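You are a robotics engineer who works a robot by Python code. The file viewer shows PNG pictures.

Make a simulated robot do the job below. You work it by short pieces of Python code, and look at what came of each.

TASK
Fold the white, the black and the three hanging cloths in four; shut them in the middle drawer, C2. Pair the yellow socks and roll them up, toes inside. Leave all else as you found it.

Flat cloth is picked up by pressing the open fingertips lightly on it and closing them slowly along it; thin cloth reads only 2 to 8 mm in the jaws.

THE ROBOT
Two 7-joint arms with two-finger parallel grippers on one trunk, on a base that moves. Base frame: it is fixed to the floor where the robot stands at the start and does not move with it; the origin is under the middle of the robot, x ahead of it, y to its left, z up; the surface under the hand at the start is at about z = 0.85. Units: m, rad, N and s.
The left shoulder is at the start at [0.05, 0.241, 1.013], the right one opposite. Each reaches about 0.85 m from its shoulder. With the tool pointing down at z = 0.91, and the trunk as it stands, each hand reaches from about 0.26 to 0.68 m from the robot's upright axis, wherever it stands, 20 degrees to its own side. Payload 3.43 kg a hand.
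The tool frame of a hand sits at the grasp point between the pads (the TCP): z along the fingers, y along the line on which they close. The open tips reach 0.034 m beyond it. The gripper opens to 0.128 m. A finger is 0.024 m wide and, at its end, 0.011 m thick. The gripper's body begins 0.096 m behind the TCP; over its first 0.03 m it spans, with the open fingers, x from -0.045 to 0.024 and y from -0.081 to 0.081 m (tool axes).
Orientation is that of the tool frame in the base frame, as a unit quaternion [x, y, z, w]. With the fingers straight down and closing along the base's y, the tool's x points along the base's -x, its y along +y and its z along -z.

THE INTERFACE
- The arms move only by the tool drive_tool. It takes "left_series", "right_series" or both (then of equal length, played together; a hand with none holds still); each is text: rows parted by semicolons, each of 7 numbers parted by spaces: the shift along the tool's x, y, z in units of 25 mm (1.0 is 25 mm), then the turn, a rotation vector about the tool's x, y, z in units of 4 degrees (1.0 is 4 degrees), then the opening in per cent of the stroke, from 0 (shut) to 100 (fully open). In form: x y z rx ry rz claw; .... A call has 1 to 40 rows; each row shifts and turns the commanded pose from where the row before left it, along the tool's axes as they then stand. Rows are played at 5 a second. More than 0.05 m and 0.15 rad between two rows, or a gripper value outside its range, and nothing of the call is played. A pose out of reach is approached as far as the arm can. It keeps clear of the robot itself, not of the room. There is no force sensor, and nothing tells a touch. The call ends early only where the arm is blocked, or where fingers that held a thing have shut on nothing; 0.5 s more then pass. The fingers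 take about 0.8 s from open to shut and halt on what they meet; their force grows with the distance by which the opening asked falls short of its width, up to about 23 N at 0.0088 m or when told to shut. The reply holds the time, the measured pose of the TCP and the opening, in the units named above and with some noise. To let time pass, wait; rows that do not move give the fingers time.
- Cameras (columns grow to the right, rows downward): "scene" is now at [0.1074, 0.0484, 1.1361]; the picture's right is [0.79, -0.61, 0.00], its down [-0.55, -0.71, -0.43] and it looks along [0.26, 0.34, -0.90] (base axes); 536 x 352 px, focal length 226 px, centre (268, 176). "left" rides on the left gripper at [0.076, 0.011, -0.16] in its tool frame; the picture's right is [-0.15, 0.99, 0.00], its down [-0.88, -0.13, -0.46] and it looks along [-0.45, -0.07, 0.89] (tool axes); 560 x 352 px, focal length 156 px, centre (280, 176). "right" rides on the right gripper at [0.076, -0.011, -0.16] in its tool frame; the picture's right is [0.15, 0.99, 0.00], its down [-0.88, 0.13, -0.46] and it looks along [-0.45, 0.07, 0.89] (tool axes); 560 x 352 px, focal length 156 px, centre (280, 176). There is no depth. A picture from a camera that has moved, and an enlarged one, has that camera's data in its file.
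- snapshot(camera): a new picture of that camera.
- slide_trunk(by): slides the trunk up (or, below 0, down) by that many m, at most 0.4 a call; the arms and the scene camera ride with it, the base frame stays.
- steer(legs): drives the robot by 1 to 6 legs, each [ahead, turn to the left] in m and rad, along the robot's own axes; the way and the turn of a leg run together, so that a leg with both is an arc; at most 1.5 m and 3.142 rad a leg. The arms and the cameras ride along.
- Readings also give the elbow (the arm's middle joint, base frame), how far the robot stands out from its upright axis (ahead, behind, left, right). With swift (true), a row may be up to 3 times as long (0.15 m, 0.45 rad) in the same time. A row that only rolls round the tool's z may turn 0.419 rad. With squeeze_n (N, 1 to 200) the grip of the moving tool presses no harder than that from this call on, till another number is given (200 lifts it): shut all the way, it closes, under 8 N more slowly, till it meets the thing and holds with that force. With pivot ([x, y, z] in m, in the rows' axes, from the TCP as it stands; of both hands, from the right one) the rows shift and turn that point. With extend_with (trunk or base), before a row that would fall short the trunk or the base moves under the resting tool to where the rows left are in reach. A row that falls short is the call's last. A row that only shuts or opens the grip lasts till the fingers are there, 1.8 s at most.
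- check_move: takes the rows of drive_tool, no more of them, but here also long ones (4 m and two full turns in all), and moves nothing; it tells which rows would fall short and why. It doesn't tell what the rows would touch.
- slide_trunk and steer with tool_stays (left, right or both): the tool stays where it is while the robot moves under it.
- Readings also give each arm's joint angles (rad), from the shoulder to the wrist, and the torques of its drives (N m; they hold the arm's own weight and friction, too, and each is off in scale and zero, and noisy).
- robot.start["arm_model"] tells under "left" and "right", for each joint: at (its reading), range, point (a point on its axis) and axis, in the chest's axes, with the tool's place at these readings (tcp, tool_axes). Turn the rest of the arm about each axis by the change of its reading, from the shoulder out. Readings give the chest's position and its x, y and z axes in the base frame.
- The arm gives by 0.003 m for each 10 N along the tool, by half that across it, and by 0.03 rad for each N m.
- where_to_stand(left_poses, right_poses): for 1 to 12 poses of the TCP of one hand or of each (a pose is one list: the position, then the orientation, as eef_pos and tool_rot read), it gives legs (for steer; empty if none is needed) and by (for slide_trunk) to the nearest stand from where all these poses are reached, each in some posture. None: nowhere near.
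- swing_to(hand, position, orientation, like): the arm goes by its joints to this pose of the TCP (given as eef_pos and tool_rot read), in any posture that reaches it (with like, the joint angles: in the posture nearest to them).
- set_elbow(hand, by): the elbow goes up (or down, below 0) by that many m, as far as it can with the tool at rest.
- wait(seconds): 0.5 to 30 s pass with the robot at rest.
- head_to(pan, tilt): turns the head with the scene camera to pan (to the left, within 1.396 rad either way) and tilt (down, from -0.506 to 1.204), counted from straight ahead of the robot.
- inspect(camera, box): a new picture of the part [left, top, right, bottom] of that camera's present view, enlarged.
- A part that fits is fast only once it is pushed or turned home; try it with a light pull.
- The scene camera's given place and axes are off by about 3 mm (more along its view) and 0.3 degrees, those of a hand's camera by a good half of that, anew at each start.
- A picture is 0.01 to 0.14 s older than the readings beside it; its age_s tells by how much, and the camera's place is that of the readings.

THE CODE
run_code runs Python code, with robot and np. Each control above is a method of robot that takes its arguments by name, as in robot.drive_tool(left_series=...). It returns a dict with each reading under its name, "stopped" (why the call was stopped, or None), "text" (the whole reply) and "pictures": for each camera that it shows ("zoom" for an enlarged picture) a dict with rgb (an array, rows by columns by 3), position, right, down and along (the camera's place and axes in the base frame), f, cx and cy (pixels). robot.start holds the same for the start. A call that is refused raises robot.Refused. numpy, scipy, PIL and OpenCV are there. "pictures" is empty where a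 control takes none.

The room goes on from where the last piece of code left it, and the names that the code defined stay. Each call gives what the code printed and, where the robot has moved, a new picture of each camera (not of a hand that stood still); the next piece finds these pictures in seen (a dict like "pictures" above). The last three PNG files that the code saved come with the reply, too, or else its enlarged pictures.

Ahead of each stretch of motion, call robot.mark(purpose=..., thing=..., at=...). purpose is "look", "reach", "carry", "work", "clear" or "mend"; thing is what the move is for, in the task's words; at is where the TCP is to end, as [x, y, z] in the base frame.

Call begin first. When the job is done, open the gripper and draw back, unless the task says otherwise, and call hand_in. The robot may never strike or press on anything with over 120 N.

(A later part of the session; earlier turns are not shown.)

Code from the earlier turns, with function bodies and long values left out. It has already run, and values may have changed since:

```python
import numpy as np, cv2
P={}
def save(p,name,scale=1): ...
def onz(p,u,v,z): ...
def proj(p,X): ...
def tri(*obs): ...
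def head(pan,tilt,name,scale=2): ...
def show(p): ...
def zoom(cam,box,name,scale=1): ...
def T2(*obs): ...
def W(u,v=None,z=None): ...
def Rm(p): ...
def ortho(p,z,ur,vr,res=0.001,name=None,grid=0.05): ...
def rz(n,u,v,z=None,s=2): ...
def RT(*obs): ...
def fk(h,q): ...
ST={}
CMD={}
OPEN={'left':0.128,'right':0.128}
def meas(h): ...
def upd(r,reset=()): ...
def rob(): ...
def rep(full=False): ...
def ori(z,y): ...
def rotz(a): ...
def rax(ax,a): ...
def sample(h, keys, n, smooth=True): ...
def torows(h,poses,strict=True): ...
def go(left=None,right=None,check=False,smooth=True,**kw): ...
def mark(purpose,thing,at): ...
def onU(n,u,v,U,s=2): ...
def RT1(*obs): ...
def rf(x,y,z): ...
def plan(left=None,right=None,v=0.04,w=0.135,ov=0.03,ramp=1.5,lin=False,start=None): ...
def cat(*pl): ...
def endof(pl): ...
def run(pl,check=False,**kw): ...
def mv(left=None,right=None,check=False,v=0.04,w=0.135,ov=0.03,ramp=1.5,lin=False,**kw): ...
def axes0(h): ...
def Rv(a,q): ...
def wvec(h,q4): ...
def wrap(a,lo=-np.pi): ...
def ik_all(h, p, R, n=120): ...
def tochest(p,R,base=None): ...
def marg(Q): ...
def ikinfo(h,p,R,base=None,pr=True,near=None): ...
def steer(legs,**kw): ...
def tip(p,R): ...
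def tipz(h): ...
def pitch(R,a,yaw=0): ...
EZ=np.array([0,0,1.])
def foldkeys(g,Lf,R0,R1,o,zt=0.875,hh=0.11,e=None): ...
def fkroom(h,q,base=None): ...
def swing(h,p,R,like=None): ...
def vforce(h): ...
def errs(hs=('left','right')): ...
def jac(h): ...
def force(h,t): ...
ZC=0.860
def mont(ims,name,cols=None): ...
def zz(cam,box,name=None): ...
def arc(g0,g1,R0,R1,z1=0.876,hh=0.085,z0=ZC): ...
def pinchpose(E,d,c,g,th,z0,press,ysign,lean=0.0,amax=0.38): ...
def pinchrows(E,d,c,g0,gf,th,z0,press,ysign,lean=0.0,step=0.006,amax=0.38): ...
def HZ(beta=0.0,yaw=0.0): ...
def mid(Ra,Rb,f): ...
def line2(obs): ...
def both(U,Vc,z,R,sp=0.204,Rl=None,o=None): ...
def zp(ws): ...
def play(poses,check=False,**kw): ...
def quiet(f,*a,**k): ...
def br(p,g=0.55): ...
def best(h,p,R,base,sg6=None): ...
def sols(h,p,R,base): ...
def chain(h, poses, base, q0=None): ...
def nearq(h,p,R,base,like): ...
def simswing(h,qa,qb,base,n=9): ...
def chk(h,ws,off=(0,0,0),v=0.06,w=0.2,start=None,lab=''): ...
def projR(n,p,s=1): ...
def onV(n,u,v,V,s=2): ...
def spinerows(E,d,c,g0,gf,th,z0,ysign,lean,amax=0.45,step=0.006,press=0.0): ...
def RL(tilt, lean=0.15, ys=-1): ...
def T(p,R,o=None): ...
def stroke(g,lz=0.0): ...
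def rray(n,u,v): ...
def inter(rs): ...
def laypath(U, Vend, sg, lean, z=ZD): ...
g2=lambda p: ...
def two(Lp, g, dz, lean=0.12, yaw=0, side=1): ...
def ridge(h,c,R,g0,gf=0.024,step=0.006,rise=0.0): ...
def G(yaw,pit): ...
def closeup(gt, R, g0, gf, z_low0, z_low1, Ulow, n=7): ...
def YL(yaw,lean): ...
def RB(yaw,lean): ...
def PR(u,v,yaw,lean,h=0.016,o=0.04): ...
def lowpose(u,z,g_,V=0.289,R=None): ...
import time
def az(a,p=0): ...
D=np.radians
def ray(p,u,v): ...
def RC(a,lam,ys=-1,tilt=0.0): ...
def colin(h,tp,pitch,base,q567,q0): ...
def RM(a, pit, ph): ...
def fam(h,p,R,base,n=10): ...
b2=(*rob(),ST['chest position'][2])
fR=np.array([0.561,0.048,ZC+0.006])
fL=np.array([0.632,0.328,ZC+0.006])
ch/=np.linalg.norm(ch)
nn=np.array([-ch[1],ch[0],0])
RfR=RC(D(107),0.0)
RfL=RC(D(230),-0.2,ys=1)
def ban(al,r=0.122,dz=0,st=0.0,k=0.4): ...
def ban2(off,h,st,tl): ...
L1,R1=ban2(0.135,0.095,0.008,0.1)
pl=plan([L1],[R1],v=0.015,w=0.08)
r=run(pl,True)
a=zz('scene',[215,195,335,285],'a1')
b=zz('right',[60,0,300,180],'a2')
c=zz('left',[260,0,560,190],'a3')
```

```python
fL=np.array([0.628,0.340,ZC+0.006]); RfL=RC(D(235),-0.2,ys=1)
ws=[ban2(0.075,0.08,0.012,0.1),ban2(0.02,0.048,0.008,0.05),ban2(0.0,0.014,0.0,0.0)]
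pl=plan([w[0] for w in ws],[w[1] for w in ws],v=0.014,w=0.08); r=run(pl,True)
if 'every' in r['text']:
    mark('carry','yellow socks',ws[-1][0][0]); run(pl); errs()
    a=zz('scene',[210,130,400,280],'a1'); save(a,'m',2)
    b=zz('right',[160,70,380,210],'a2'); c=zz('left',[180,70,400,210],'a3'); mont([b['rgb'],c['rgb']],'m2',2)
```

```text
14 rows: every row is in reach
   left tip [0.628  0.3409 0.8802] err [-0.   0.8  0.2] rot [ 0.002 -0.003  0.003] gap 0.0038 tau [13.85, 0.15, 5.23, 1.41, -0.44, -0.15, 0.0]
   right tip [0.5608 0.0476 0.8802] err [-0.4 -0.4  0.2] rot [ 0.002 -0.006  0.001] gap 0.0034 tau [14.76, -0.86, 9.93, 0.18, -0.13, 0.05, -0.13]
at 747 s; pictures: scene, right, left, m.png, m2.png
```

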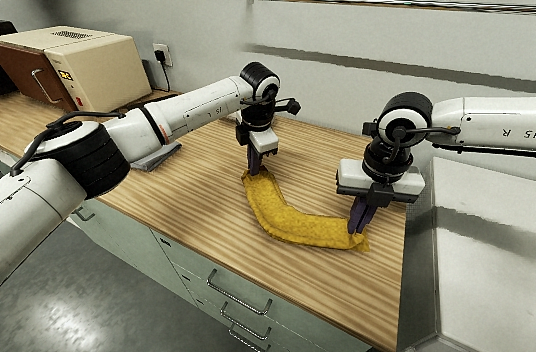

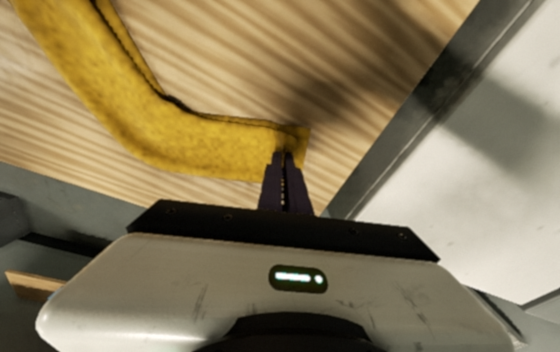

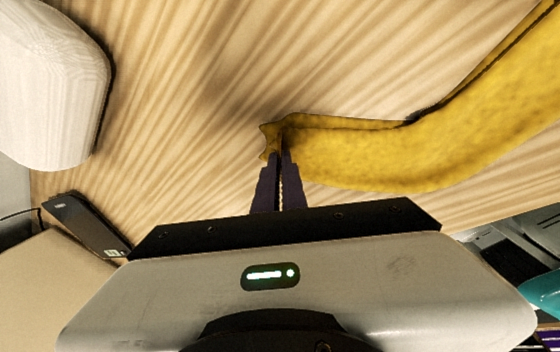

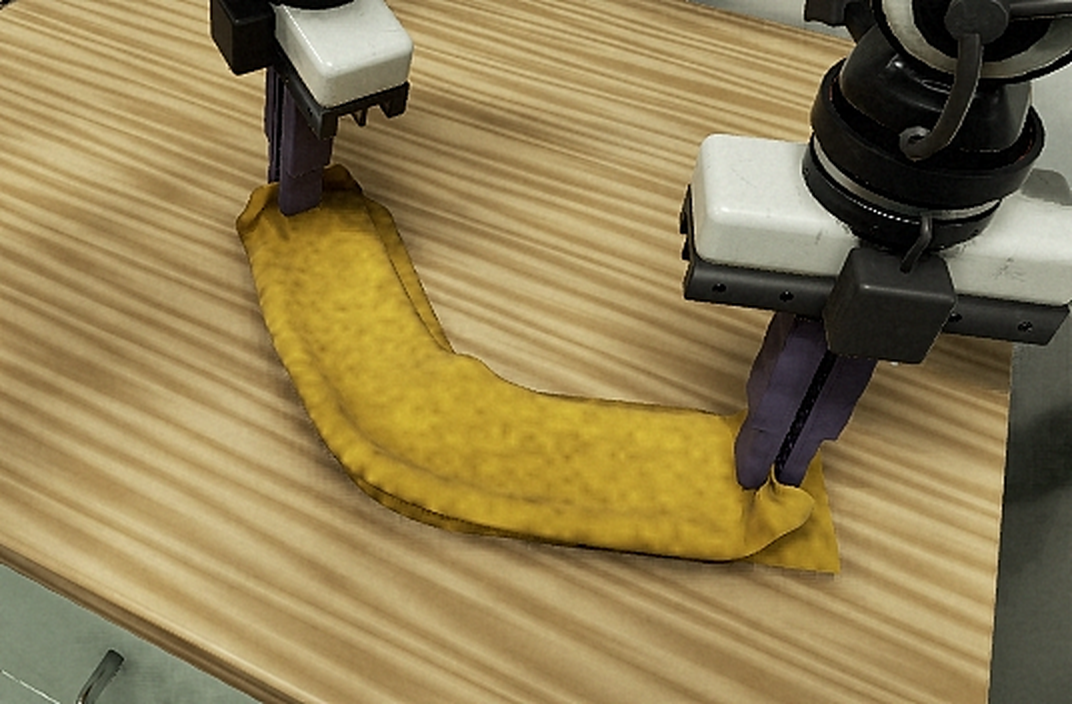

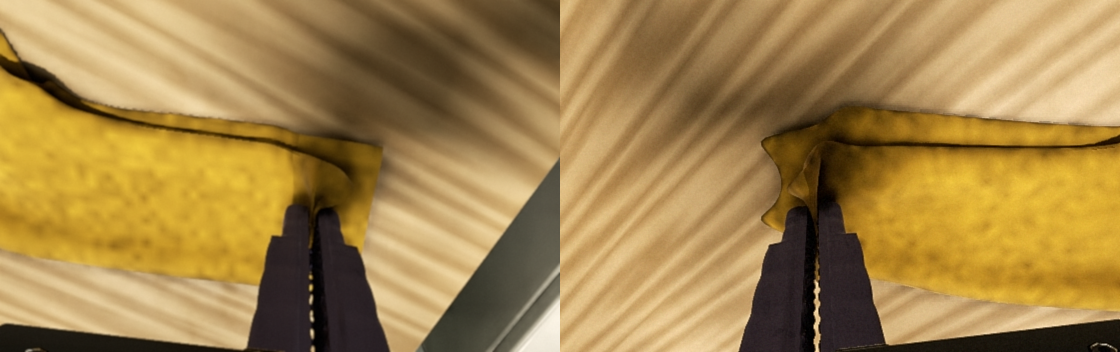

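```python
print('B cuff corner',rz('a2',383,148,ZC+.003,1),'edge pt',rz('a2',366,247,ZC+.003,1))
def ipose(I,a_,g,tl,ys=-1):
    d=az(a_); z=-EZ*np.cos(tl)+d*np.sin(tl); yin=d*np.cos(tl)+EZ*np.sin(tl); R=ori(z,ys*yin)
    return (tip(np.array(I)-yin*g/2,R),R,g)
aC=D(107); IR=np.array([0.5612,0.0495,ZC+0.0065])
IL=np.array([0.6305,0.333,ZC+0.009])
mark('clear','yellow socks',tip(IL+[0,0,0.1],RfL))
mv(left=[ipose(IL,D(232),0.004,-0.2,1)[:2]+(0,)],right=[ipose(IR,aC,0.004,-0.06)[:2]+(0,)],v=0.008)
gs=[0.012,0.022,0.032,0.042,0.052]
pl={'left':[ipose(IL+[0,0,0.0],D(232),g,-0.2,1) for g in gs],'right':[ipose(IR,aC,g,-0.08) for g in gs]}
# the jaws follow about a row late, so lead the opening by one row
pl={h:[(ps[max(i-1,0)][0],ps[max(i-1,0)][1],ps[min(i,len(ps)-1)][2]) for i in range(len(ps)+1)] for h,ps in pl.items()}
run(pl); errs()
a=zz('scene',[210,130,400,280],'a1'); save(a,'m',2)
b=zz('right',[210,100,350,200],'a2'); c=zz('left',[210,100,350,200],'a3'); mont([b['rgb'],c['rgb']],'m2',2)
```

```text
B cuff corner [0.614  0.0267 0.863 ] edge pt [0.5612 0.0069 0.863 ]
   left tip [0.6464 0.3526 0.8747] err [ 0.1 -0.5  0.5] rot [ 0.    -0.003 -0.002] gap 0.0516 tau [14.52, -0.36, 4.44, 0.8, -0.5, -0.13, -0.07]
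   right tip [0.5688 0.024  0.8692] err [ 0.1 -0.8  0.6] rot [ 0.002  0.002 -0.001] gap 0.052 tau [14.67, -1.54, 9.71, 0.57, -0.05, 0.48, -0.14]
at 754 s; pictures: scene, right, left, m.png, m2.png
```

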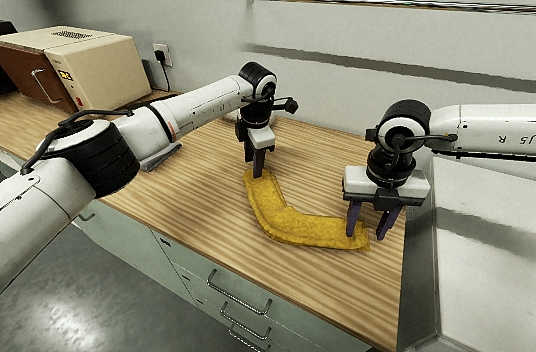

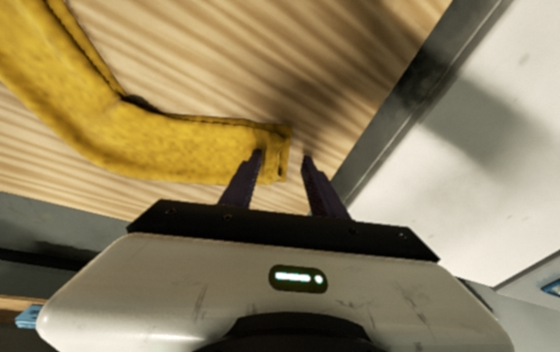

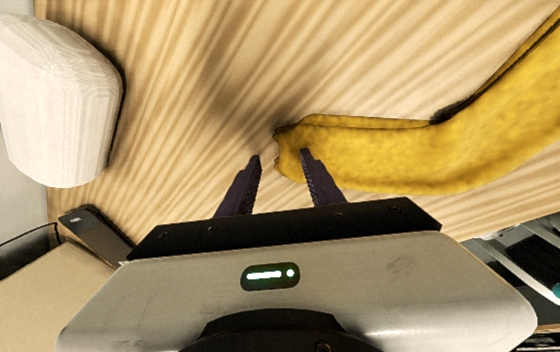

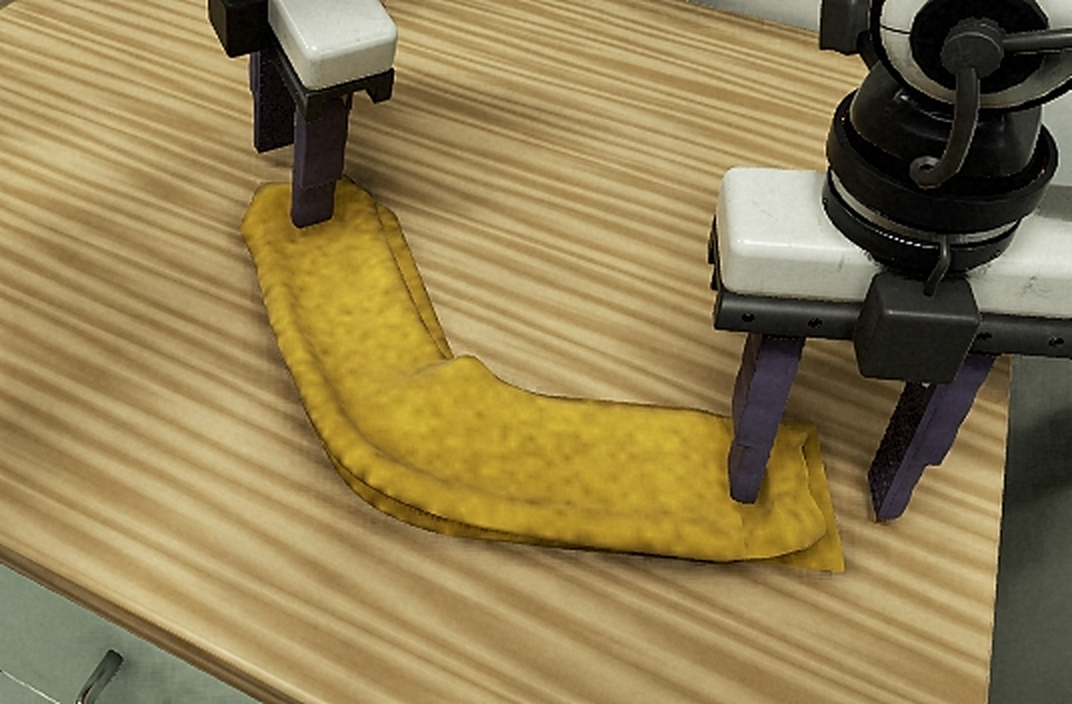

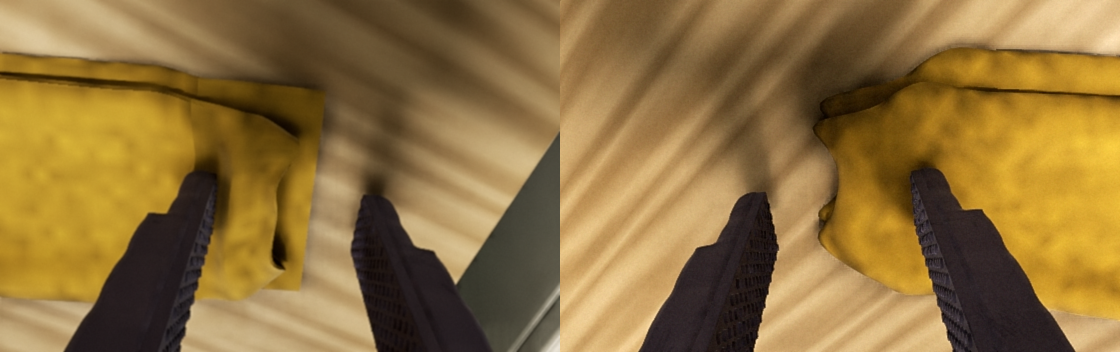

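```python
dC=az(aC)[:2]; EC=IR[:2]-0.038*dC
p0,R0,_=pinchpose(EC,dC,0.038,0.052,0.006,ZC,0.001,-1)
rows=pinchrows(EC,dC,0.038,0.052,0.014,0.006,ZC,0.001,-1)
pL,RL_=CMD['left']
mark('reach','yellow socks',p0)
pl=plan([(pL+[0,0.004,0.03],RL_,0.052),(pL+[-0.04,0.05,0.11],rax((0,-1,0),0.25)@RL_,0.06)],[(p0*0.5+CMD['right'][0]*0.5,mid(CMD['right'][1],R0,0.5),0.052),(p0,R0,0.052)],v=0.03,w=0.1); r=run(pl,True)
if 'every' in r['text']:
    run(pl); errs(['right'])
    mark('work','yellow socks',rows[-1][0]); run({'right':rows}); OPEN['right']=0.0; errs(['right'])
    b=zz('right',[220,110,360,200],'a2'); a=zz('scene',[320,200,400,265],'a1'); mont([b['rgb'],a['rgb']],'m2',2)
```

```text
6 rows: every row is in reach
   right tip [0.569  0.024  0.8635] err [ 0.  -0.8  0.9] rot [ 0.001 -0.004 -0.   ] gap 0.0522 tau [14.09, -2.94, 9.83, 0.3, 0.05, 0.06, -0.16]
   right tip [0.5632 0.0426 0.8646] err [-0.1 -0.4  1.3] rot [-0.001 -0.004  0.001] gap 0.0066 tau [12.64, -1.52, 8.91, 1.31, 0.1, 0.19, -0.13]
at 758 s; pictures: scene, right, left, m2.png
```

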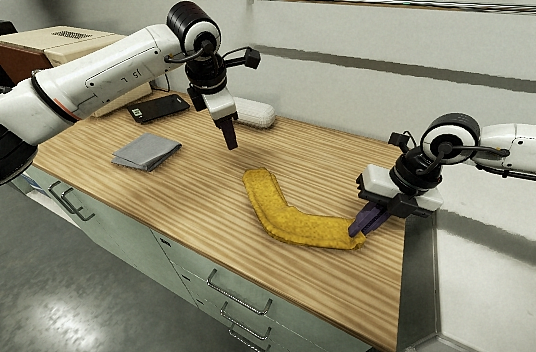

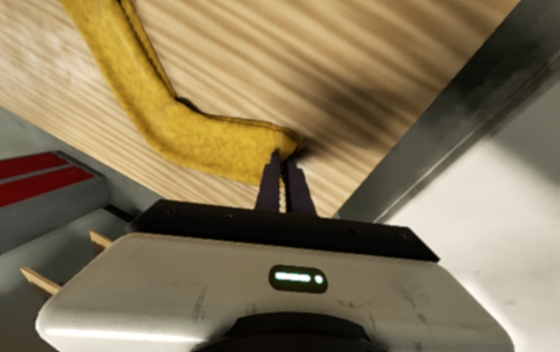

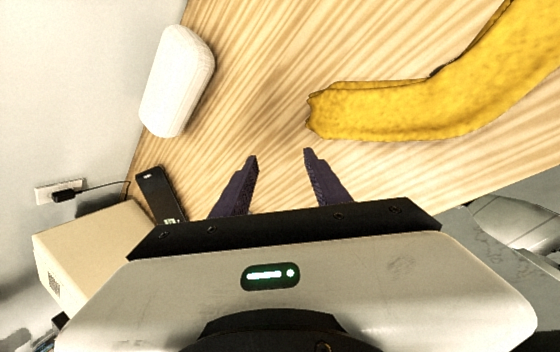

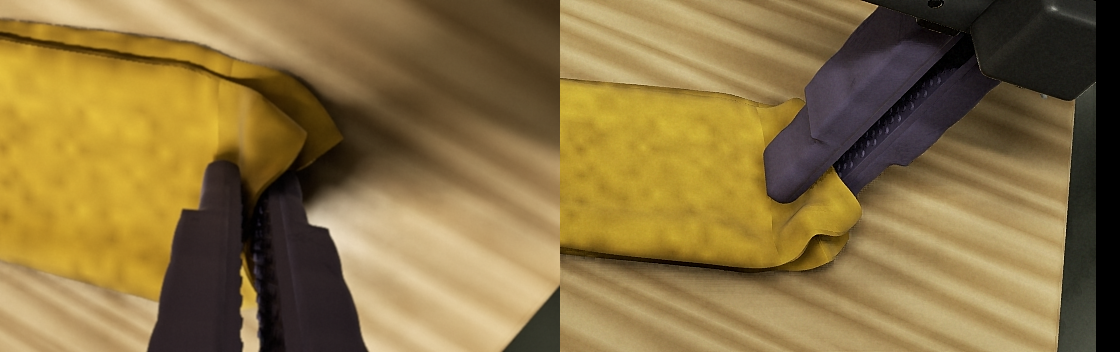

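```python
pL,RL_=CMD['left']
Rw=[T((0.558,0.07,0.93),RC(aC,0.2),0),T((0.555,0.14,1.07),RC(aC,0.1,tilt=0.0),0),T((0.56,0.18,1.27),RC(aC,0.15,tilt=0.0),0)]
for tl in (0.3,-0.3): print(tl,RC(aC,0.15,tilt=tl)[:,2].round(2),best('right',*T((0.56,0.18,1.27),RC(aC,0.15,tilt=tl))[:2],b2,1))
print(best('right',*Rw[-1][:2],b2,1))
for a_ in (160,225,270,315,335):
    Rr=rax(az(D(135)),-0.45)@RC(D(a_),0.0); print(a_,Rr[:,2].round(2),best('right',*T((0.567,0.184,1.33),Rr)[:2],b2,1))
```

```text
0.3 [-0.32  0.06 -0.94] NONE d=0.67
-0.3 [ 0.24  0.23 -0.94] d=0.55 m=0.40 n=30 q=[ 2.6  0.1 -2.   1.  -0.7  1.6  0.9] el=[ 0.23 -0.26  0.26]
NONE d=0.61
160 [ 0.31  0.31 -0.9 ] d=0.57 m=0.36 n=31 q=[ 2.6  0.1 -1.9  0.9 -0.8  1.6 -0.1] el=[ 0.22 -0.25  0.26]
225 [ 0.31  0.31 -0.9 ] d=0.57 m=0.36 n=31 q=[ 2.6  0.1 -1.9  0.9 -0.8  1.6 -1.2] el=[ 0.22 -0.25  0.26]
270 [ 0.31  0.31 -0.9 ] d=0.57 m=0.36 n=31 q=[ 2.6  0.1 -1.9  0.9 -0.8  1.6 -2. ] el=[ 0.22 -0.25  0.26]
315 [ 0.31  0.31 -0.9 ] d=0.57 m=0.27 n=29 q=[ 2.5  0.1 -1.7  0.9 -1.   1.7 -2.7] el=[ 0.24 -0.26  0.24]
335 [ 0.31  0.31 -0.9 ] d=0.57 m=0.07 n=6 q=[ 2.8 -0.  -2.5  0.9 -0.3  1.5  2.9] el=[ 0.17 -0.22  0.28]
at 758 s; pictures: none, as the robot has not moved
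```

```python
def RH(a_,t): return rax(az(D(135)),-t)@RC(D(a_),0.0)
Rw=[T((0.558,0.07,0.93),RC(aC,0.2),0),T((0.555,0.14,1.07),RH(107,0.15),0),T((0.56,0.18,1.275),RH(115,0.35),0)]
Lw=[(pL+[-0.02,0.03,0.02],RL_,0.06),(pL+[-0.05,0.06,0.04],rax((0,-1,0),0.1)@RL_,0.07),(pL+[-0.08,0.08,0.06],rax((0,-1,0),0.25)@RL_,0.08)]
pl=plan(Lw,Rw,v=0.025,w=0.1,ramp=2.5); r=run(pl,True)
if 'every' in r['text']:
    mark('carry','yellow socks',Rw[-1][0]); run(pl); rep(); time.sleep(1.5)
    a=zz('scene',[200,0,420,260],'a1'); save(a,'m',2); b=zz('right',[180,60,400,200],'a2'); save(b,'m2',2)
```

```text
20 rows: every row is in reach
t 762.5 stopped None robot(U,V,hd) [0.0806 0.0248 0.369 ] chest z 1.1566 out [0.64, 0.28, 0.55, 0.33]
  left p [0.5229 0.4778 1.0784] err mm [0.9 0.1 0.9] rot err [ 0.003 -0.002  0.003] gap 0.0796 elbow [0.135 0.56  1.153]
     q [1.506, 0.955, -1.127, 1.836, -1.944, 1.482, -0.168] tau [9.63, 0.89, 6.53, -0.1, -0.74, -0.73, -0.01]
  right p [0.551  0.1714 1.3079] err mm [-0.8 -0.4  1. ] rot err [-0.002  0.001  0.003] gap 0.0064 elbow [ 0.43  -0.135  1.375]
     q [2.353, 0.161, -1.552, 1.0, -1.136, 1.778, 0.873] tau [13.28, 0.9, 6.41, -2.2, -0.28, -0.27, -0.27]
at 765 s; pictures: scene, right, left, m.png, m2.png
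```

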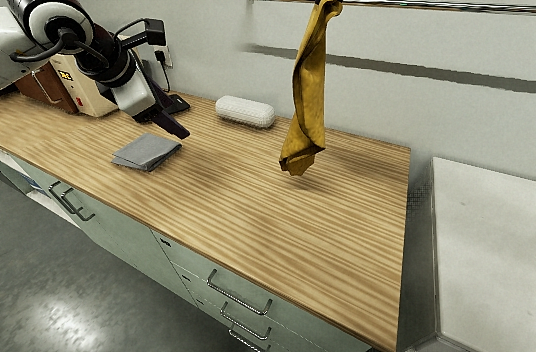

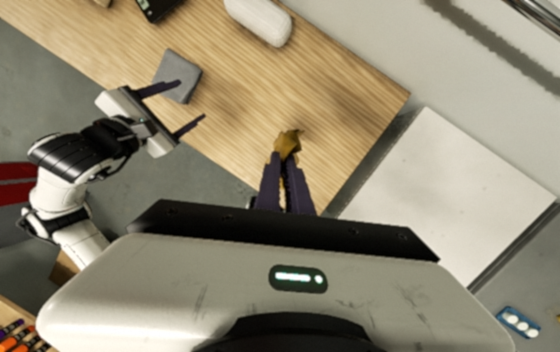

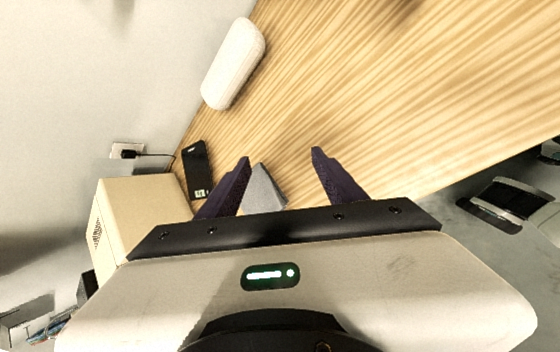

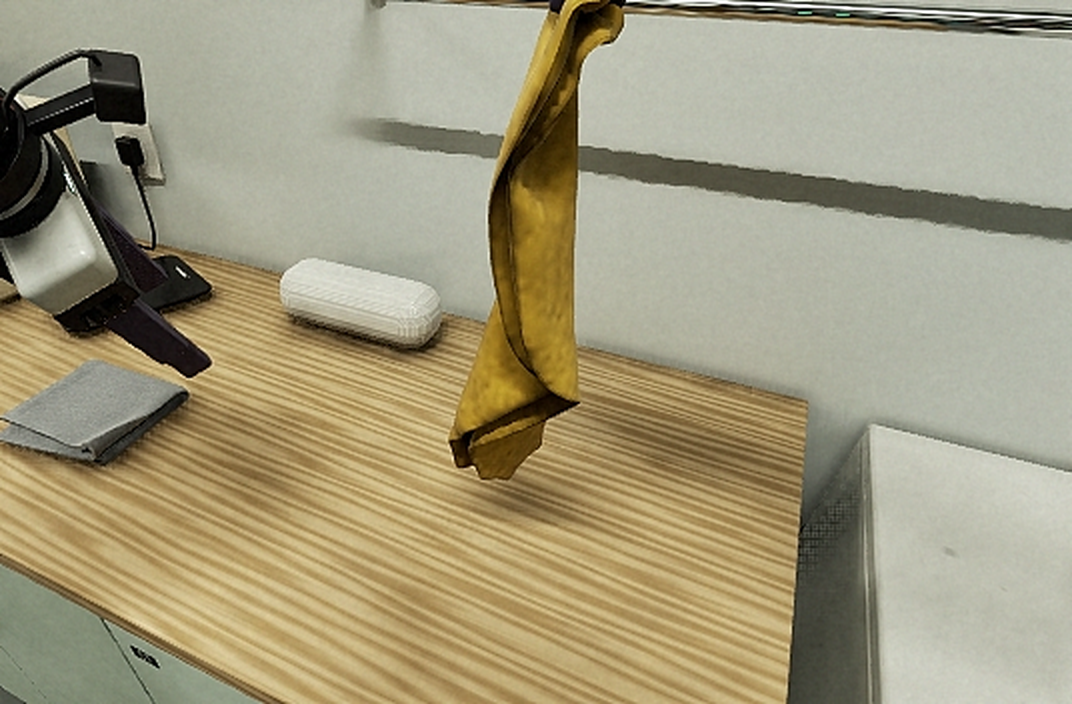

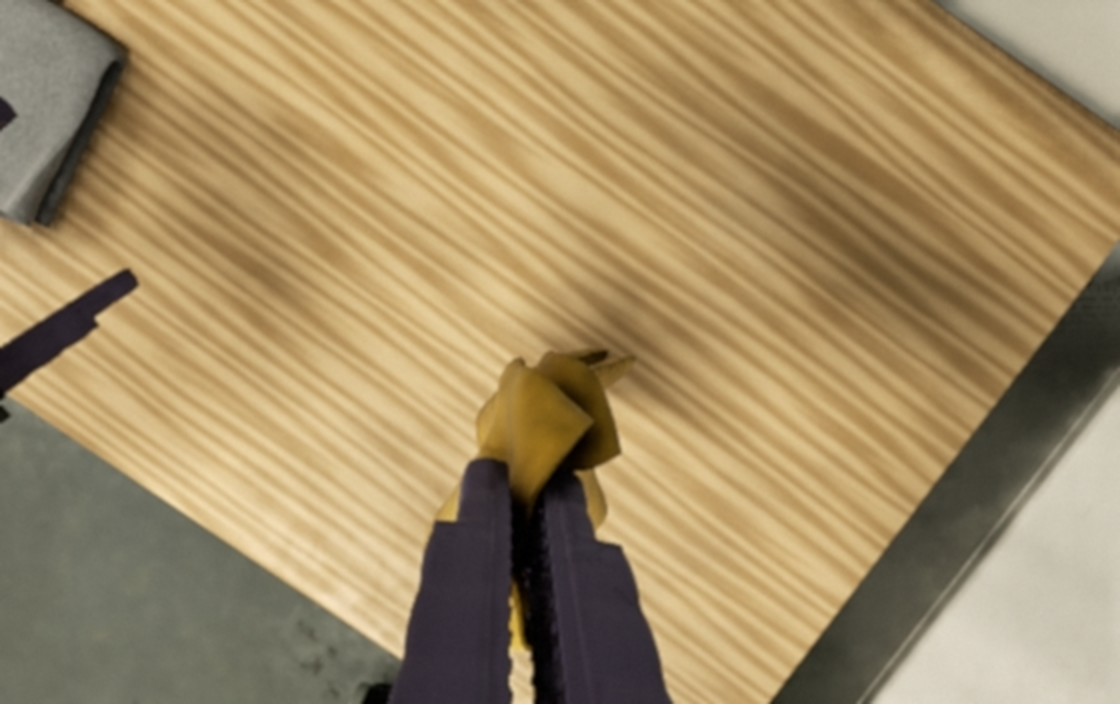

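```python
a=zz('scene',[255,110,355,190],'a1'); save(a,'m',2); b=zz('scene',[255,30,375,180],'a3'); save(b,'m2',2)
```

```text
at 765 s; pictures: m.png, m2.png
```

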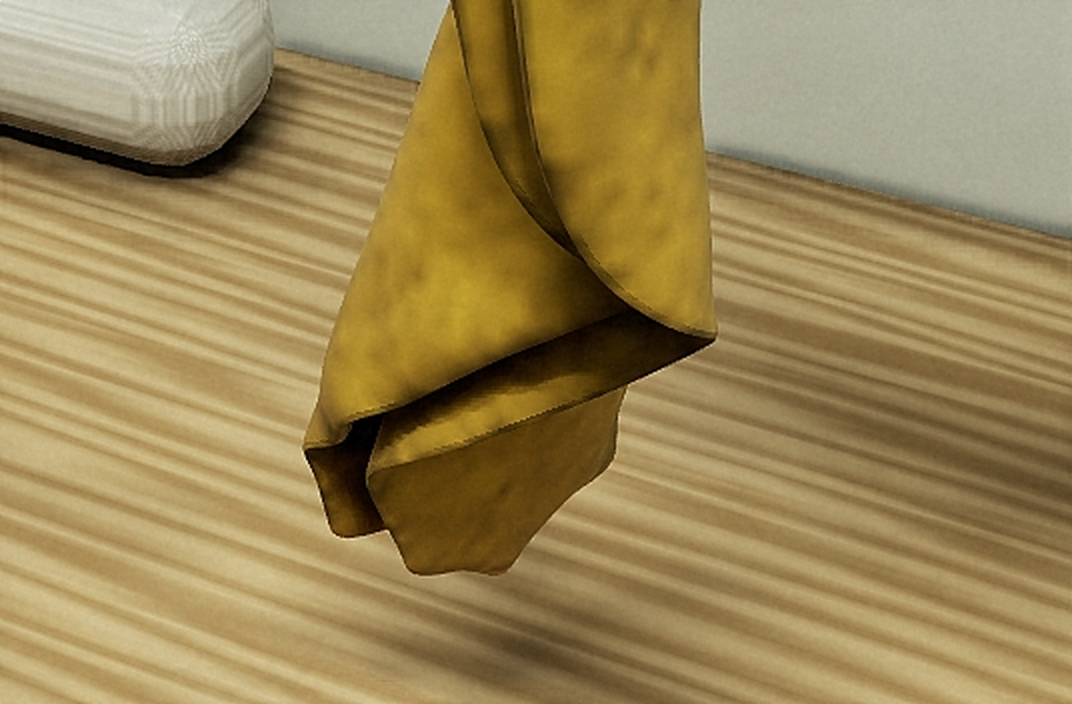

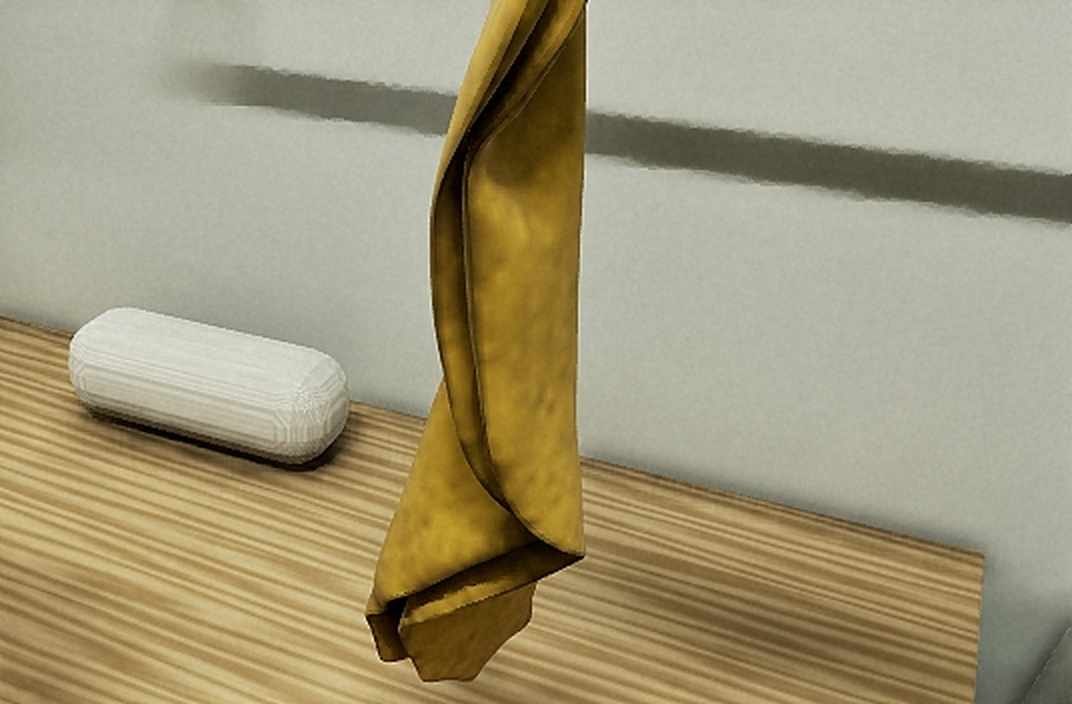

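```python
b=zz('right',[260,110,330,160],'a2'); save(b,'m',2)
for uv in [(505,573),(610,465),(415,570),(335,535),(715,340),(305,445)]:
    print(uv,[np.round(rz('a1',*uv,z,2),3) for z in (0.92,0.95,1.0)])
print(Rm(P['a2']['position']))
```

```text
(505, 573) [array([0.634, 0.197, 0.92 ]), array([0.602, 0.188, 0.95 ]), array([0.548, 0.174, 1.   ])]
(610, 465) [array([0.694, 0.186, 0.92 ]), array([0.657, 0.178, 0.95 ]), array([0.596, 0.165, 1.   ])]
(415, 570) [array([0.623, 0.221, 0.92 ]), array([0.592, 0.21 , 0.95 ]), array([0.54 , 0.193, 1.   ])]
(335, 535) [array([0.627, 0.248, 0.92 ]), array([0.595, 0.235, 0.95 ]), array([0.543, 0.214, 1.   ])]
(715, 340) [array([0.771, 0.175, 0.92 ]), array([0.729, 0.168, 0.95 ]), array([0.658, 0.157, 1.   ])]
(305, 445) [array([0.661, 0.273, 0.92 ]), array([0.627, 0.258, 0.95 ]), array([0.57 , 0.234, 1.   ])]
[0.5745 0.1714 1.4819]
at 765 s; pictures: m.png
```

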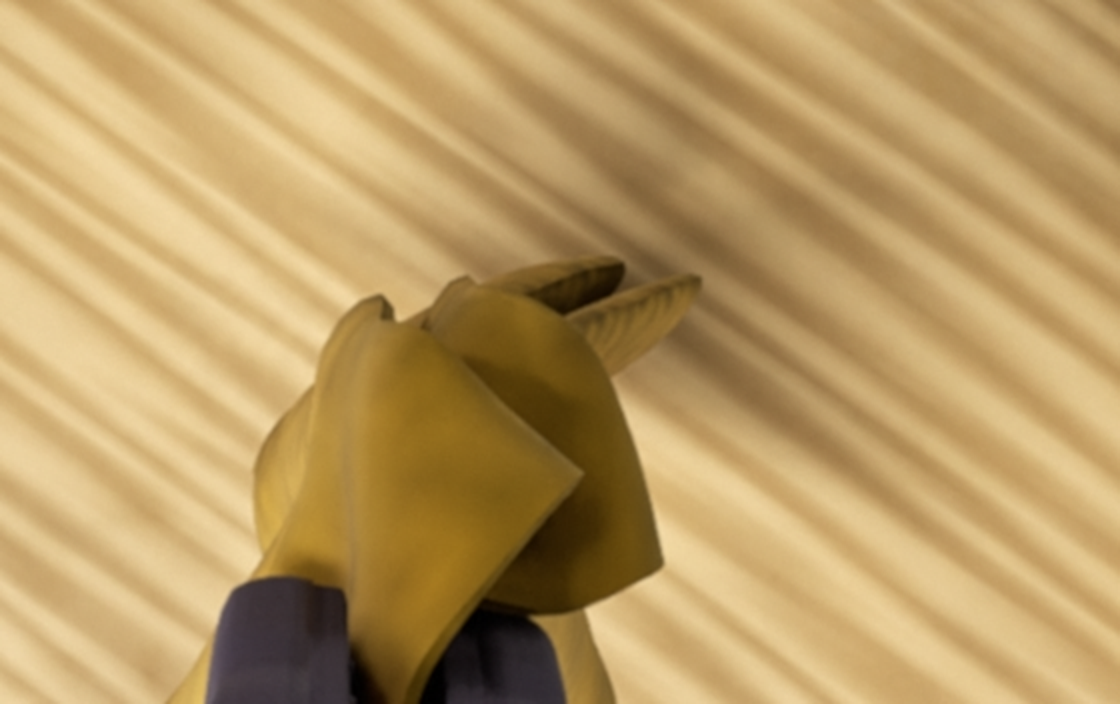

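```python
for uv in [(700,280),(580,325),(622,262),(490,283)]:
    print(uv,[np.round(rz('a2',*uv,z,2),3) for z in (0.95,1.0)])
print(RT1(('a1',610,465,2),('a2',700,280,2)), RT1(('a1',627,390,2),('a2',700,280,2)))
```

```text
(700, 280) [array([0.668, 0.18 , 0.95 ]), array([0.659, 0.179, 1.   ])]
(580, 325) [array([0.645, 0.197, 0.95 ]), array([0.638, 0.194, 1.   ])]
(622, 262) [array([0.662, 0.197, 0.95 ]), array([0.653, 0.194, 1.   ])]
(490, 283) [array([0.641, 0.22 , 0.95 ]), array([0.635, 0.215, 1.   ])]
(array([0.67  , 0.1802, 0.9397]), array([0.0005, 0.0005])) (array([0.6647, 0.1789, 0.9712]), array([0.0004, 0.0004]))
at 765 s; pictures: none, as the robot has not moved
```

```python
b2=(*rob(),ST['chest position'][2])
q,p,R,pts,e_=colin('left',np.array((0.534,0.145,0.997)),0.25,b2,[0,0,0],np.array([1.4,0.9,-1.7,1.9])); print(q.round(2),np.degrees(np.arctan2(R[1,2],R[0,2])),R[:,0].round(2))
def fam2(h,p,R,base,n=6):
    Q,El,d=ik_all(h,*tochest(p,R,base),n=240); ok=(El[:,1]>0.3)&(Q[:,1]<1.57)&(Q[:,4]+Q[:,6]<-2.5)&(np.abs(Q[:,5])<0.9)
    Q,El=Q[ok],El[ok]; print('d',round(d,3),len(Q)); i=np.argsort(El[:,2])
    for j in i[::max(1,len(i)//n)]: print('  ',np.round(Q[j],2),'el',np.round(El[j],2))
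for a_,ph in ((-50,0.0),(-55,0.0),(-50,0.3)):
    R=RM(D(a_),0.25,ph)
    for back in (0.13,0.0):
        print(a_,ph,back); fam2('left',tip(np.array((0.534,0.145,0.997))-back*R[:,2],R),R,b2,4)
```

```text
[ 1.53  0.86 -1.84  2.07  0.    0.    0.  ] -49.721015631614726 [ 0.72  0.67 -0.17]
-50 0.0 0.13
d 0.306 3
   [ 2.12  1.22 -2.43  2.22 -2.85 -0.32 -2.01] el [0.16 0.53 0.05]
   [ 2.17  1.2  -2.48  2.22 -2.77 -0.33 -2.08] el [0.16 0.53 0.06]
   [ 2.2   1.18 -2.53  2.22 -2.7  -0.33 -2.15] el [0.16 0.52 0.06]
-50 0.0 0.0
d 0.347 1
   [ 1.54  0.85 -1.86  2.06 -2.21 -0.01 -2.67] el [ 0.27  0.46 -0.01]
-55 0.0 0.13
d 0.34 4
   [ 2.13  1.14 -2.44  2.1  -2.85 -0.48 -2.  ] el [0.18 0.52 0.06]
   [ 2.16  1.13 -2.49  2.1  -2.8  -0.49 -2.05] el [0.18 0.52 0.07]
   [ 2.19  1.11 -2.53  2.1  -2.75 -0.5  -2.09] el [0.18 0.51 0.07]
   [ 2.22  1.09 -2.57  2.1  -2.7  -0.51 -2.14] el [0.18 0.51 0.08]
-55 0.0 0.0
d 0.368 21
   [ 1.64  0.82 -1.97  1.98 -2.74 -0.17 -2.11] el [0.28 0.45 0.01]
   [ 1.78  0.77 -2.14  1.98 -2.25 -0.24 -2.54] el [0.28 0.44 0.04]
   [ 1.89  0.7  -2.29  1.98 -1.99 -0.34 -2.75] el [0.29 0.43 0.07]
   [ 1.99  0.63 -2.43  1.98 -1.83 -0.44 -2.84] el [0.29 0.41 0.09]
   [ 2.07  0.54 -2.54  1.98 -1.72 -0.55 -2.89] el [0.3  0.39 0.12]
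-50 0.3 0.13
d 0.306 3
   [ 2.12  1.22 -2.43  2.22 -2.85 -0.32 -1.71] el [0.16 0.53 0.05]
   [ 2.17  1.2  -2.48  2.22 -2.77 -0.33 -1.78] el [0.16 0.53 0.06]
   [ 2.2   1.18 -2.53  2.22 -2.7  -0.33 -1.85] el [0.16 0.52 0.06]
-50 0.3 0.0
d 0.347 25
   [ 1.54  0.85 -1.86  2.06 -2.21 -0.01 -2.37] el [ 0.27  0.46 -0.01]
   [ 1.73  0.8  -2.08  2.06 -1.59 -0.15 -2.91] el [0.28 0.45 0.03]
   [ 1.88  0.73 -2.27  2.06 -1.52 -0.29 -2.9 ] el [0.28 0.44 0.06]
   [ 2.    0.63 -2.43  2.06 -1.47 -0.42 -2.88] el [0.29 0.41 0.09]
   [ 2.09  0.53 -2.56  2.06 -1.43 -0.56 -2.84] el [0.3  0.39 0.12]
at 765 s; pictures: none, as the robot has not moved
```

```python
Rw=[T((0.58,0.181,1.295),RH(172,0.45),0),T((0.603,0.183,1.312),RH(229,0.53),0),T((0.624,0.184,1.325),RH(286,0.6),0)]
pl=plan(None,Rw,v=0.03,w=0.125,ramp=4); r=run(pl,True)
if 'every' in r['text']:
    mark('carry','yellow socks',Rw[-1][0]); run(pl); rep()
```

```text
28 rows: every row is in reach
t 770.6 stopped None robot(U,V,hd) [0.0806 0.0248 0.369 ] chest z 1.1556 out [0.64, 0.28, 0.55, 0.36]
  left p [0.522  0.4777 1.078 ] err mm [ 0.  -0.1  0.5] rot err [0.003 0.001 0.003] gap 0.0796 elbow [0.135 0.56  1.152]
     q [1.508, 0.955, -1.127, 1.838, -1.943, 1.484, -0.166] tau [9.95, 0.34, 6.59, -0.27, -0.71, -0.63, -0.03]
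  right p [0.6097 0.1702 1.3531] err mm [-0.7 -0.3  0. ] rot err [-0.003 -0.003 -0.004] gap 0.0056 elbow [ 0.446 -0.148  1.36 ]
     q [2.285, 0.216, -1.367, 0.963, -1.415, 1.689, -2.192] tau [14.66, -0.3, 6.19, -0.44, -0.34, -0.55, -0.11]
at 771 s; pictures: scene, right
```

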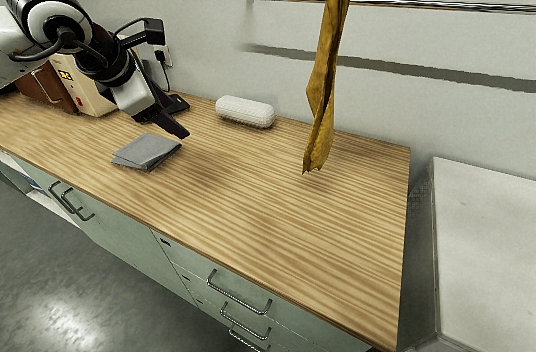

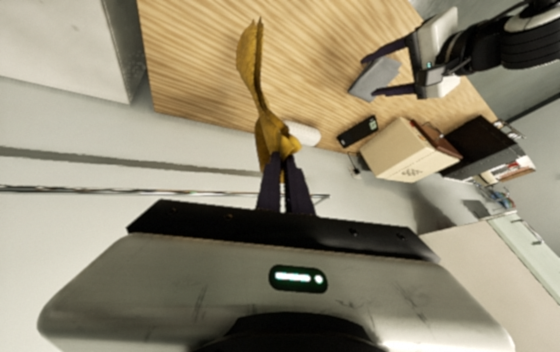

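```python
time.sleep(2.0)
a=zz('scene',[265,100,365,190],'a1'); b=zz('right',[205,5,305,95],'a2'); mont([a['rgb'],b['rgb']],'m',2)
c=zz('scene',[230,0,430,190],'a3'); save(c,'m2',2)
```

```text
at 771 s; pictures: m.png, m2.png
```

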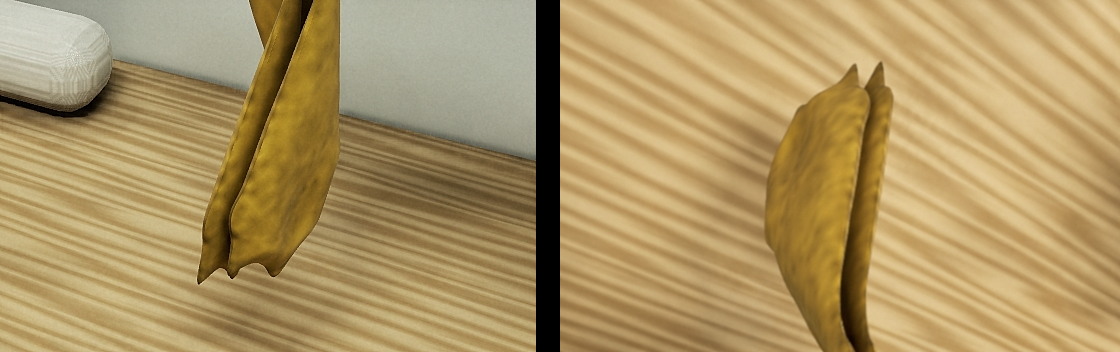

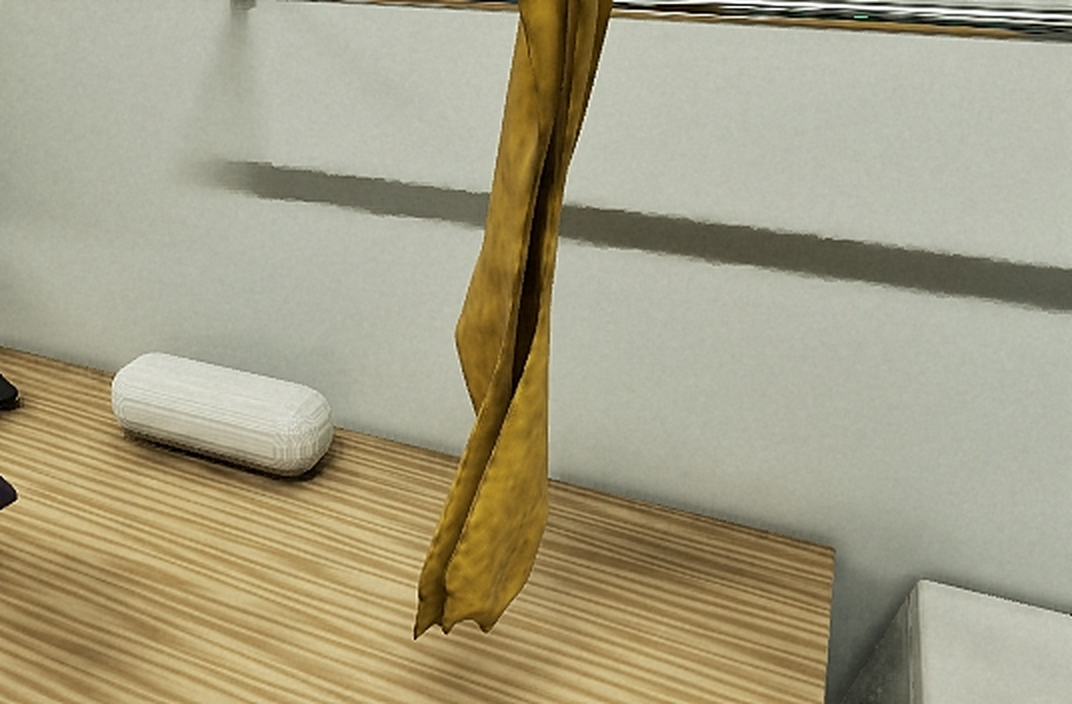

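```python
for n_,s_,r_ in (('tip1',(198,284),(321,62)),('tip2',(232,278),(295,63)),('corner1',(203,232),(331,92)),('corner2',(231,215),(307,92)),('mid2',(276,276),(240,107)),('heelcorner2',(316,225),(208,175))):
    print(n_,RT1(('a1',*s_,1),('a2',*r_,1)))
```

```text
tip1 (array([0.5677, 0.1915, 0.9841]), array([0.0021, 0.0021]))
tip2 (array([0.5728, 0.1758, 0.9914]), array([0.0033, 0.0033]))
corner1 (array([0.5701, 0.1928, 1.0181]), array([0.0021, 0.0021]))
corner2 (array([0.5725, 0.1789, 1.0319]), array([0.0011, 0.0011]))
mid2 (array([0.6078, 0.1586, 0.9714]), array([0.0024, 0.0024]))
heelcorner2 (array([0.6418, 0.1478, 0.9882]), array([0.0022, 0.0022]))
at 771 s; pictures: none, as the robot has not moved
```

```python
def fam3(h,p,R,base,n=8,smax=0):
    Q,El,d=ik_all(h,*tochest(p,R,base),n=240); ok=(El[:,1]>0.3)&(Q[:,1]<1.57)&(Q[:,4]+Q[:,6]<smax)&(np.abs(Q[:,5])<0.9)
    Q,El=Q[ok],El[ok]; print('d',round(d,3),len(Q)); i=np.argsort(El[:,2])
    for j in i[::max(1,len(i)//n)]: print('  ',np.round(Q[j],2),'S %.2f'%(Q[j,4]+Q[j,6]),'el',np.round(El[j],2))
for a_,pit,ph in ((-26,0.42,0.0),(-26,0.42,np.pi),(-45,0.4,0.0),(-45,0.3,0.0)):
    R=RM(D(a_),pit,ph)
    for back in (0.11,0.0):
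        print(a_,pit,ph,back); fam3('left',tip(np.array((0.614,0.16,0.992))-back*R[:,2],R),R,b2,4)
```

```text
-26 0.42 0.0 0.11
d 0.266 28
   [ 1.09  0.89 -1.09  2.37 -2.4   0.89 -2.41] S -4.81 el [ 0.24  0.47 -0.09]
   [ 1.35  0.94 -1.37  2.37 -2.46  0.78 -2.23] S -4.69 el [ 0.24  0.48 -0.04]
   [ 1.64  0.95 -1.68  2.37 -2.55  0.68 -2.02] S -4.57 el [0.25 0.48 0.01]
   [ 1.91  0.91 -1.97  2.37 -2.69  0.59 -1.77] S -4.46 el [0.25 0.47 0.06]
-26 0.42 0.0 0.0
d 0.356 31
   [ 0.98  0.54 -1.08  2.03 -2.54  0.89 -2.55] S -5.10 el [ 0.28  0.38 -0.15]
   [ 1.14  0.59 -1.28  2.03 -2.57  0.8  -2.38] S -4.95 el [ 0.3   0.4  -0.11]
   [ 1.33  0.62 -1.48  2.03 -2.62  0.72 -2.18] S -4.80 el [ 0.31  0.41 -0.06]
   [ 1.52  0.62 -1.69  2.03 -2.7   0.64 -1.96] S -4.66 el [ 0.31  0.41 -0.02]
   [ 1.7   0.59 -1.9   2.03 -2.81  0.58 -1.71] S -4.52 el [0.32 0.4  0.03]
-26 0.42 3.141592653589793 0.11
d 0.266 71
   [ 1.09  0.89 -1.09  2.37  0.74 -0.89 -2.41] S -1.67 el [ 0.24  0.47 -0.09]
   [ 1.39  0.94 -1.42  2.37 -2.47  0.77  0.94] S -1.53 el [ 0.25  0.48 -0.03]
   [ 1.76  0.94 -1.81  2.37  0.54 -0.64 -1.92] S -1.39 el [0.25 0.48 0.03]
   [ 2.04  0.86 -2.12  2.37 -2.8   0.55  1.54] S -1.26 el [0.25 0.47 0.09]
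   [ 2.4   0.61 -2.52  2.37 -0.16 -0.52 -0.87] S -1.03 el [0.24 0.41 0.18]
-26 0.42 3.141592653589793 0.0
d 0.356 87
   [ 0.98  0.54 -1.08  2.03  0.6  -0.89 -2.55] S -1.96 el [ 0.28  0.38 -0.15]
   [ 1.22  0.61 -1.36  2.03 -2.59  0.76  0.84] S -1.74 el [ 0.3   0.4  -0.09]
   [ 1.52  0.62 -1.69  2.03 -2.7   0.64  1.18] S -1.52 el [ 0.31  0.41 -0.02]
   [ 1.79  0.56 -2.01  2.03  0.25 -0.56 -1.55] S -1.30 el [0.32 0.39 0.05]
   [ 2.18  0.27 -2.47  2.03 -0.26 -0.56 -0.63] S -0.89 el [0.31 0.31 0.16]
-45 0.4 0.0 0.11
d 0.355 8
   [ 2.16  0.87 -2.36  2.03 -2.75 -0.17 -1.82] S -4.57 el [0.23 0.47 0.11]
   [ 2.21  0.83 -2.43  2.03 -2.51 -0.2  -2.04] S -4.55 el [0.23 0.46 0.12]
   [ 2.25  0.8  -2.49  2.03 -2.33 -0.23 -2.2 ] S -4.53 el [0.23 0.45 0.13]
   [ 2.29  0.76 -2.54  2.03 -2.19 -0.26 -2.32] S -4.50 el [0.24 0.45 0.14]
-45 0.4 0.0 0.0
d 0.408 20
   [ 1.84  0.6  -2.1   1.81 -2.42 -0.03 -2.17] S -4.59 el [0.31 0.4  0.06]
   [ 1.93  0.54 -2.24  1.81 -1.71 -0.13 -2.8 ] S -4.51 el [0.31 0.39 0.09]
   [ 2.02  0.47 -2.37  1.81 -1.59 -0.23 -2.85] S -4.43 el [0.31 0.37 0.11]
   [ 2.09  0.4  -2.48  1.81 -1.51 -0.34 -2.84] S -4.35 el [0.31 0.35 0.13]
-45 0.3 0.0 0.11
d 0.354 13
   [ 1.9   0.99 -2.14  2.04 -2.86 -0.16 -1.88] S -4.74 el [0.23 0.49 0.05]
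   [ 1.99  0.95 -2.27  2.04 -2.48 -0.19 -2.22] S -4.70 el [0.23 0.48 0.07]
   [ 2.07  0.91 -2.37  2.04 -2.22 -0.24 -2.44] S -4.67 el [0.23 0.48 0.08]
   [ 2.14  0.86 -2.47  2.04 -2.05 -0.3  -2.58] S -4.63 el [0.24 0.47 0.1 ]
   [ 2.2   0.8  -2.55  2.04 -1.93 -0.36 -2.67] S -4.60 el [0.24 0.46 0.12]
-45 0.3 0.0 0.0
d 0.407 13
   [ 1.63  0.68 -1.92  1.81 -2.59 -0.02 -2.16] S -4.75 el [0.3  0.42 0.01]
   [ 1.7   0.65 -2.01  1.81 -1.77 -0.08 -2.93] S -4.70 el [0.31 0.41 0.02]
   [ 1.99  0.47 -2.41  1.81 -1.47 -0.39 -3.  ] S -4.47 el [0.31 0.37 0.1 ]
   [ 2.03  0.42 -2.48  1.81 -1.44 -0.45 -2.98] S -4.42 el [0.32 0.36 0.11]
   [ 2.07  0.37 -2.55  1.81 -1.41 -0.51 -2.96] S -4.37 el [0.32 0.34 0.13]
at 771 s; pictures: none, as the robot has not moved
```

```python
RK=RM(D(-25),0.43,0.0); zK=RK[:,2]
PK=np.array([0.614,0.164,0.992])
pre=tip(PK-0.10*zK,RK)
Lw=[T((0.505,0.33,1.065),mid(CMD['left'][1],RK,0.6),0.07),(pre,RK,0.07)]
pl=plan(Lw,None,v=0.03,w=0.135); r=run(pl,True)
for p_,R_,o_ in pl['left'][::3]: print(np.round(p_+0.034*R_[:,2],3),R_[:,2].round(2),'cam',np.round(p_+R_@[0.1,0,-0.16],3))
if 'every' in r['text']:
    mark('reach','yellow socks',tip(PK,RK)); run(pl); rep()
    a=zz('scene',[240,100,365,200],'a1'); b=zz('right',[205,0,335,100],'a2'); c=zz('left',[180,60,380,230],'a3'); mont([a['rgb'],b['rgb'],c['rgb']],'m',2)
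```

```text
22 rows: every row is in reach
[0.539 0.48  1.051] [ 0.59  0.16 -0.79] cam [0.492 0.383 1.241]
[0.522 0.448 1.055] [ 0.69  0.2  -0.7 ] cam [0.432 0.321 1.209]
[0.511 0.412 1.059] [ 0.79  0.18 -0.59] cam [0.376 0.28  1.168]
[0.506 0.373 1.062] [ 0.86  0.1  -0.5 ] cam [0.331 0.259 1.126]
[0.505 0.331 1.065] [ 0.91 -0.01 -0.42] cam [0.301 0.258 1.089]
[0.509 0.286 1.061] [ 0.91 -0.15 -0.39] cam [0.292 0.269 1.057]
[0.52  0.24  1.047] [ 0.88 -0.29 -0.39] cam [0.307 0.285 1.033]
[0.532 0.202 1.034] [ 0.82 -0.38 -0.42] cam [0.334 0.295 1.024]
t 776.1 stopped None robot(U,V,hd) [0.0806 0.0248 0.369 ] chest z 1.1564 out [0.58, 0.28, 0.54, 0.36]
  left p [0.5041 0.2149 1.0478] err mm [ 0.5 -0.5 -0.1] rot err [ 0.001 -0.001 -0.001] gap 0.0696 elbow [0.145 0.557 1.153]
     q [1.559, 0.929, -1.6, 2.353, -2.529, 0.726, -2.072] tau [7.87, 0.64, 6.14, -0.07, -0.95, -0.7, -0.06]
  right p [0.6098 0.1701 1.3531] err mm [-0.6 -0.3  0. ] rot err [-0.002 -0.002  0.003] gap 0.0056 elbow [ 0.446 -0.148  1.36 ]
     q [2.283, 0.22, -1.365, 0.967, -1.414, 1.688, -2.197] tau [13.91, 0.55, 6.77, -1.2, -0.22, -0.72, -0.18]
at 776 s; pictures: scene, left, m.png
```

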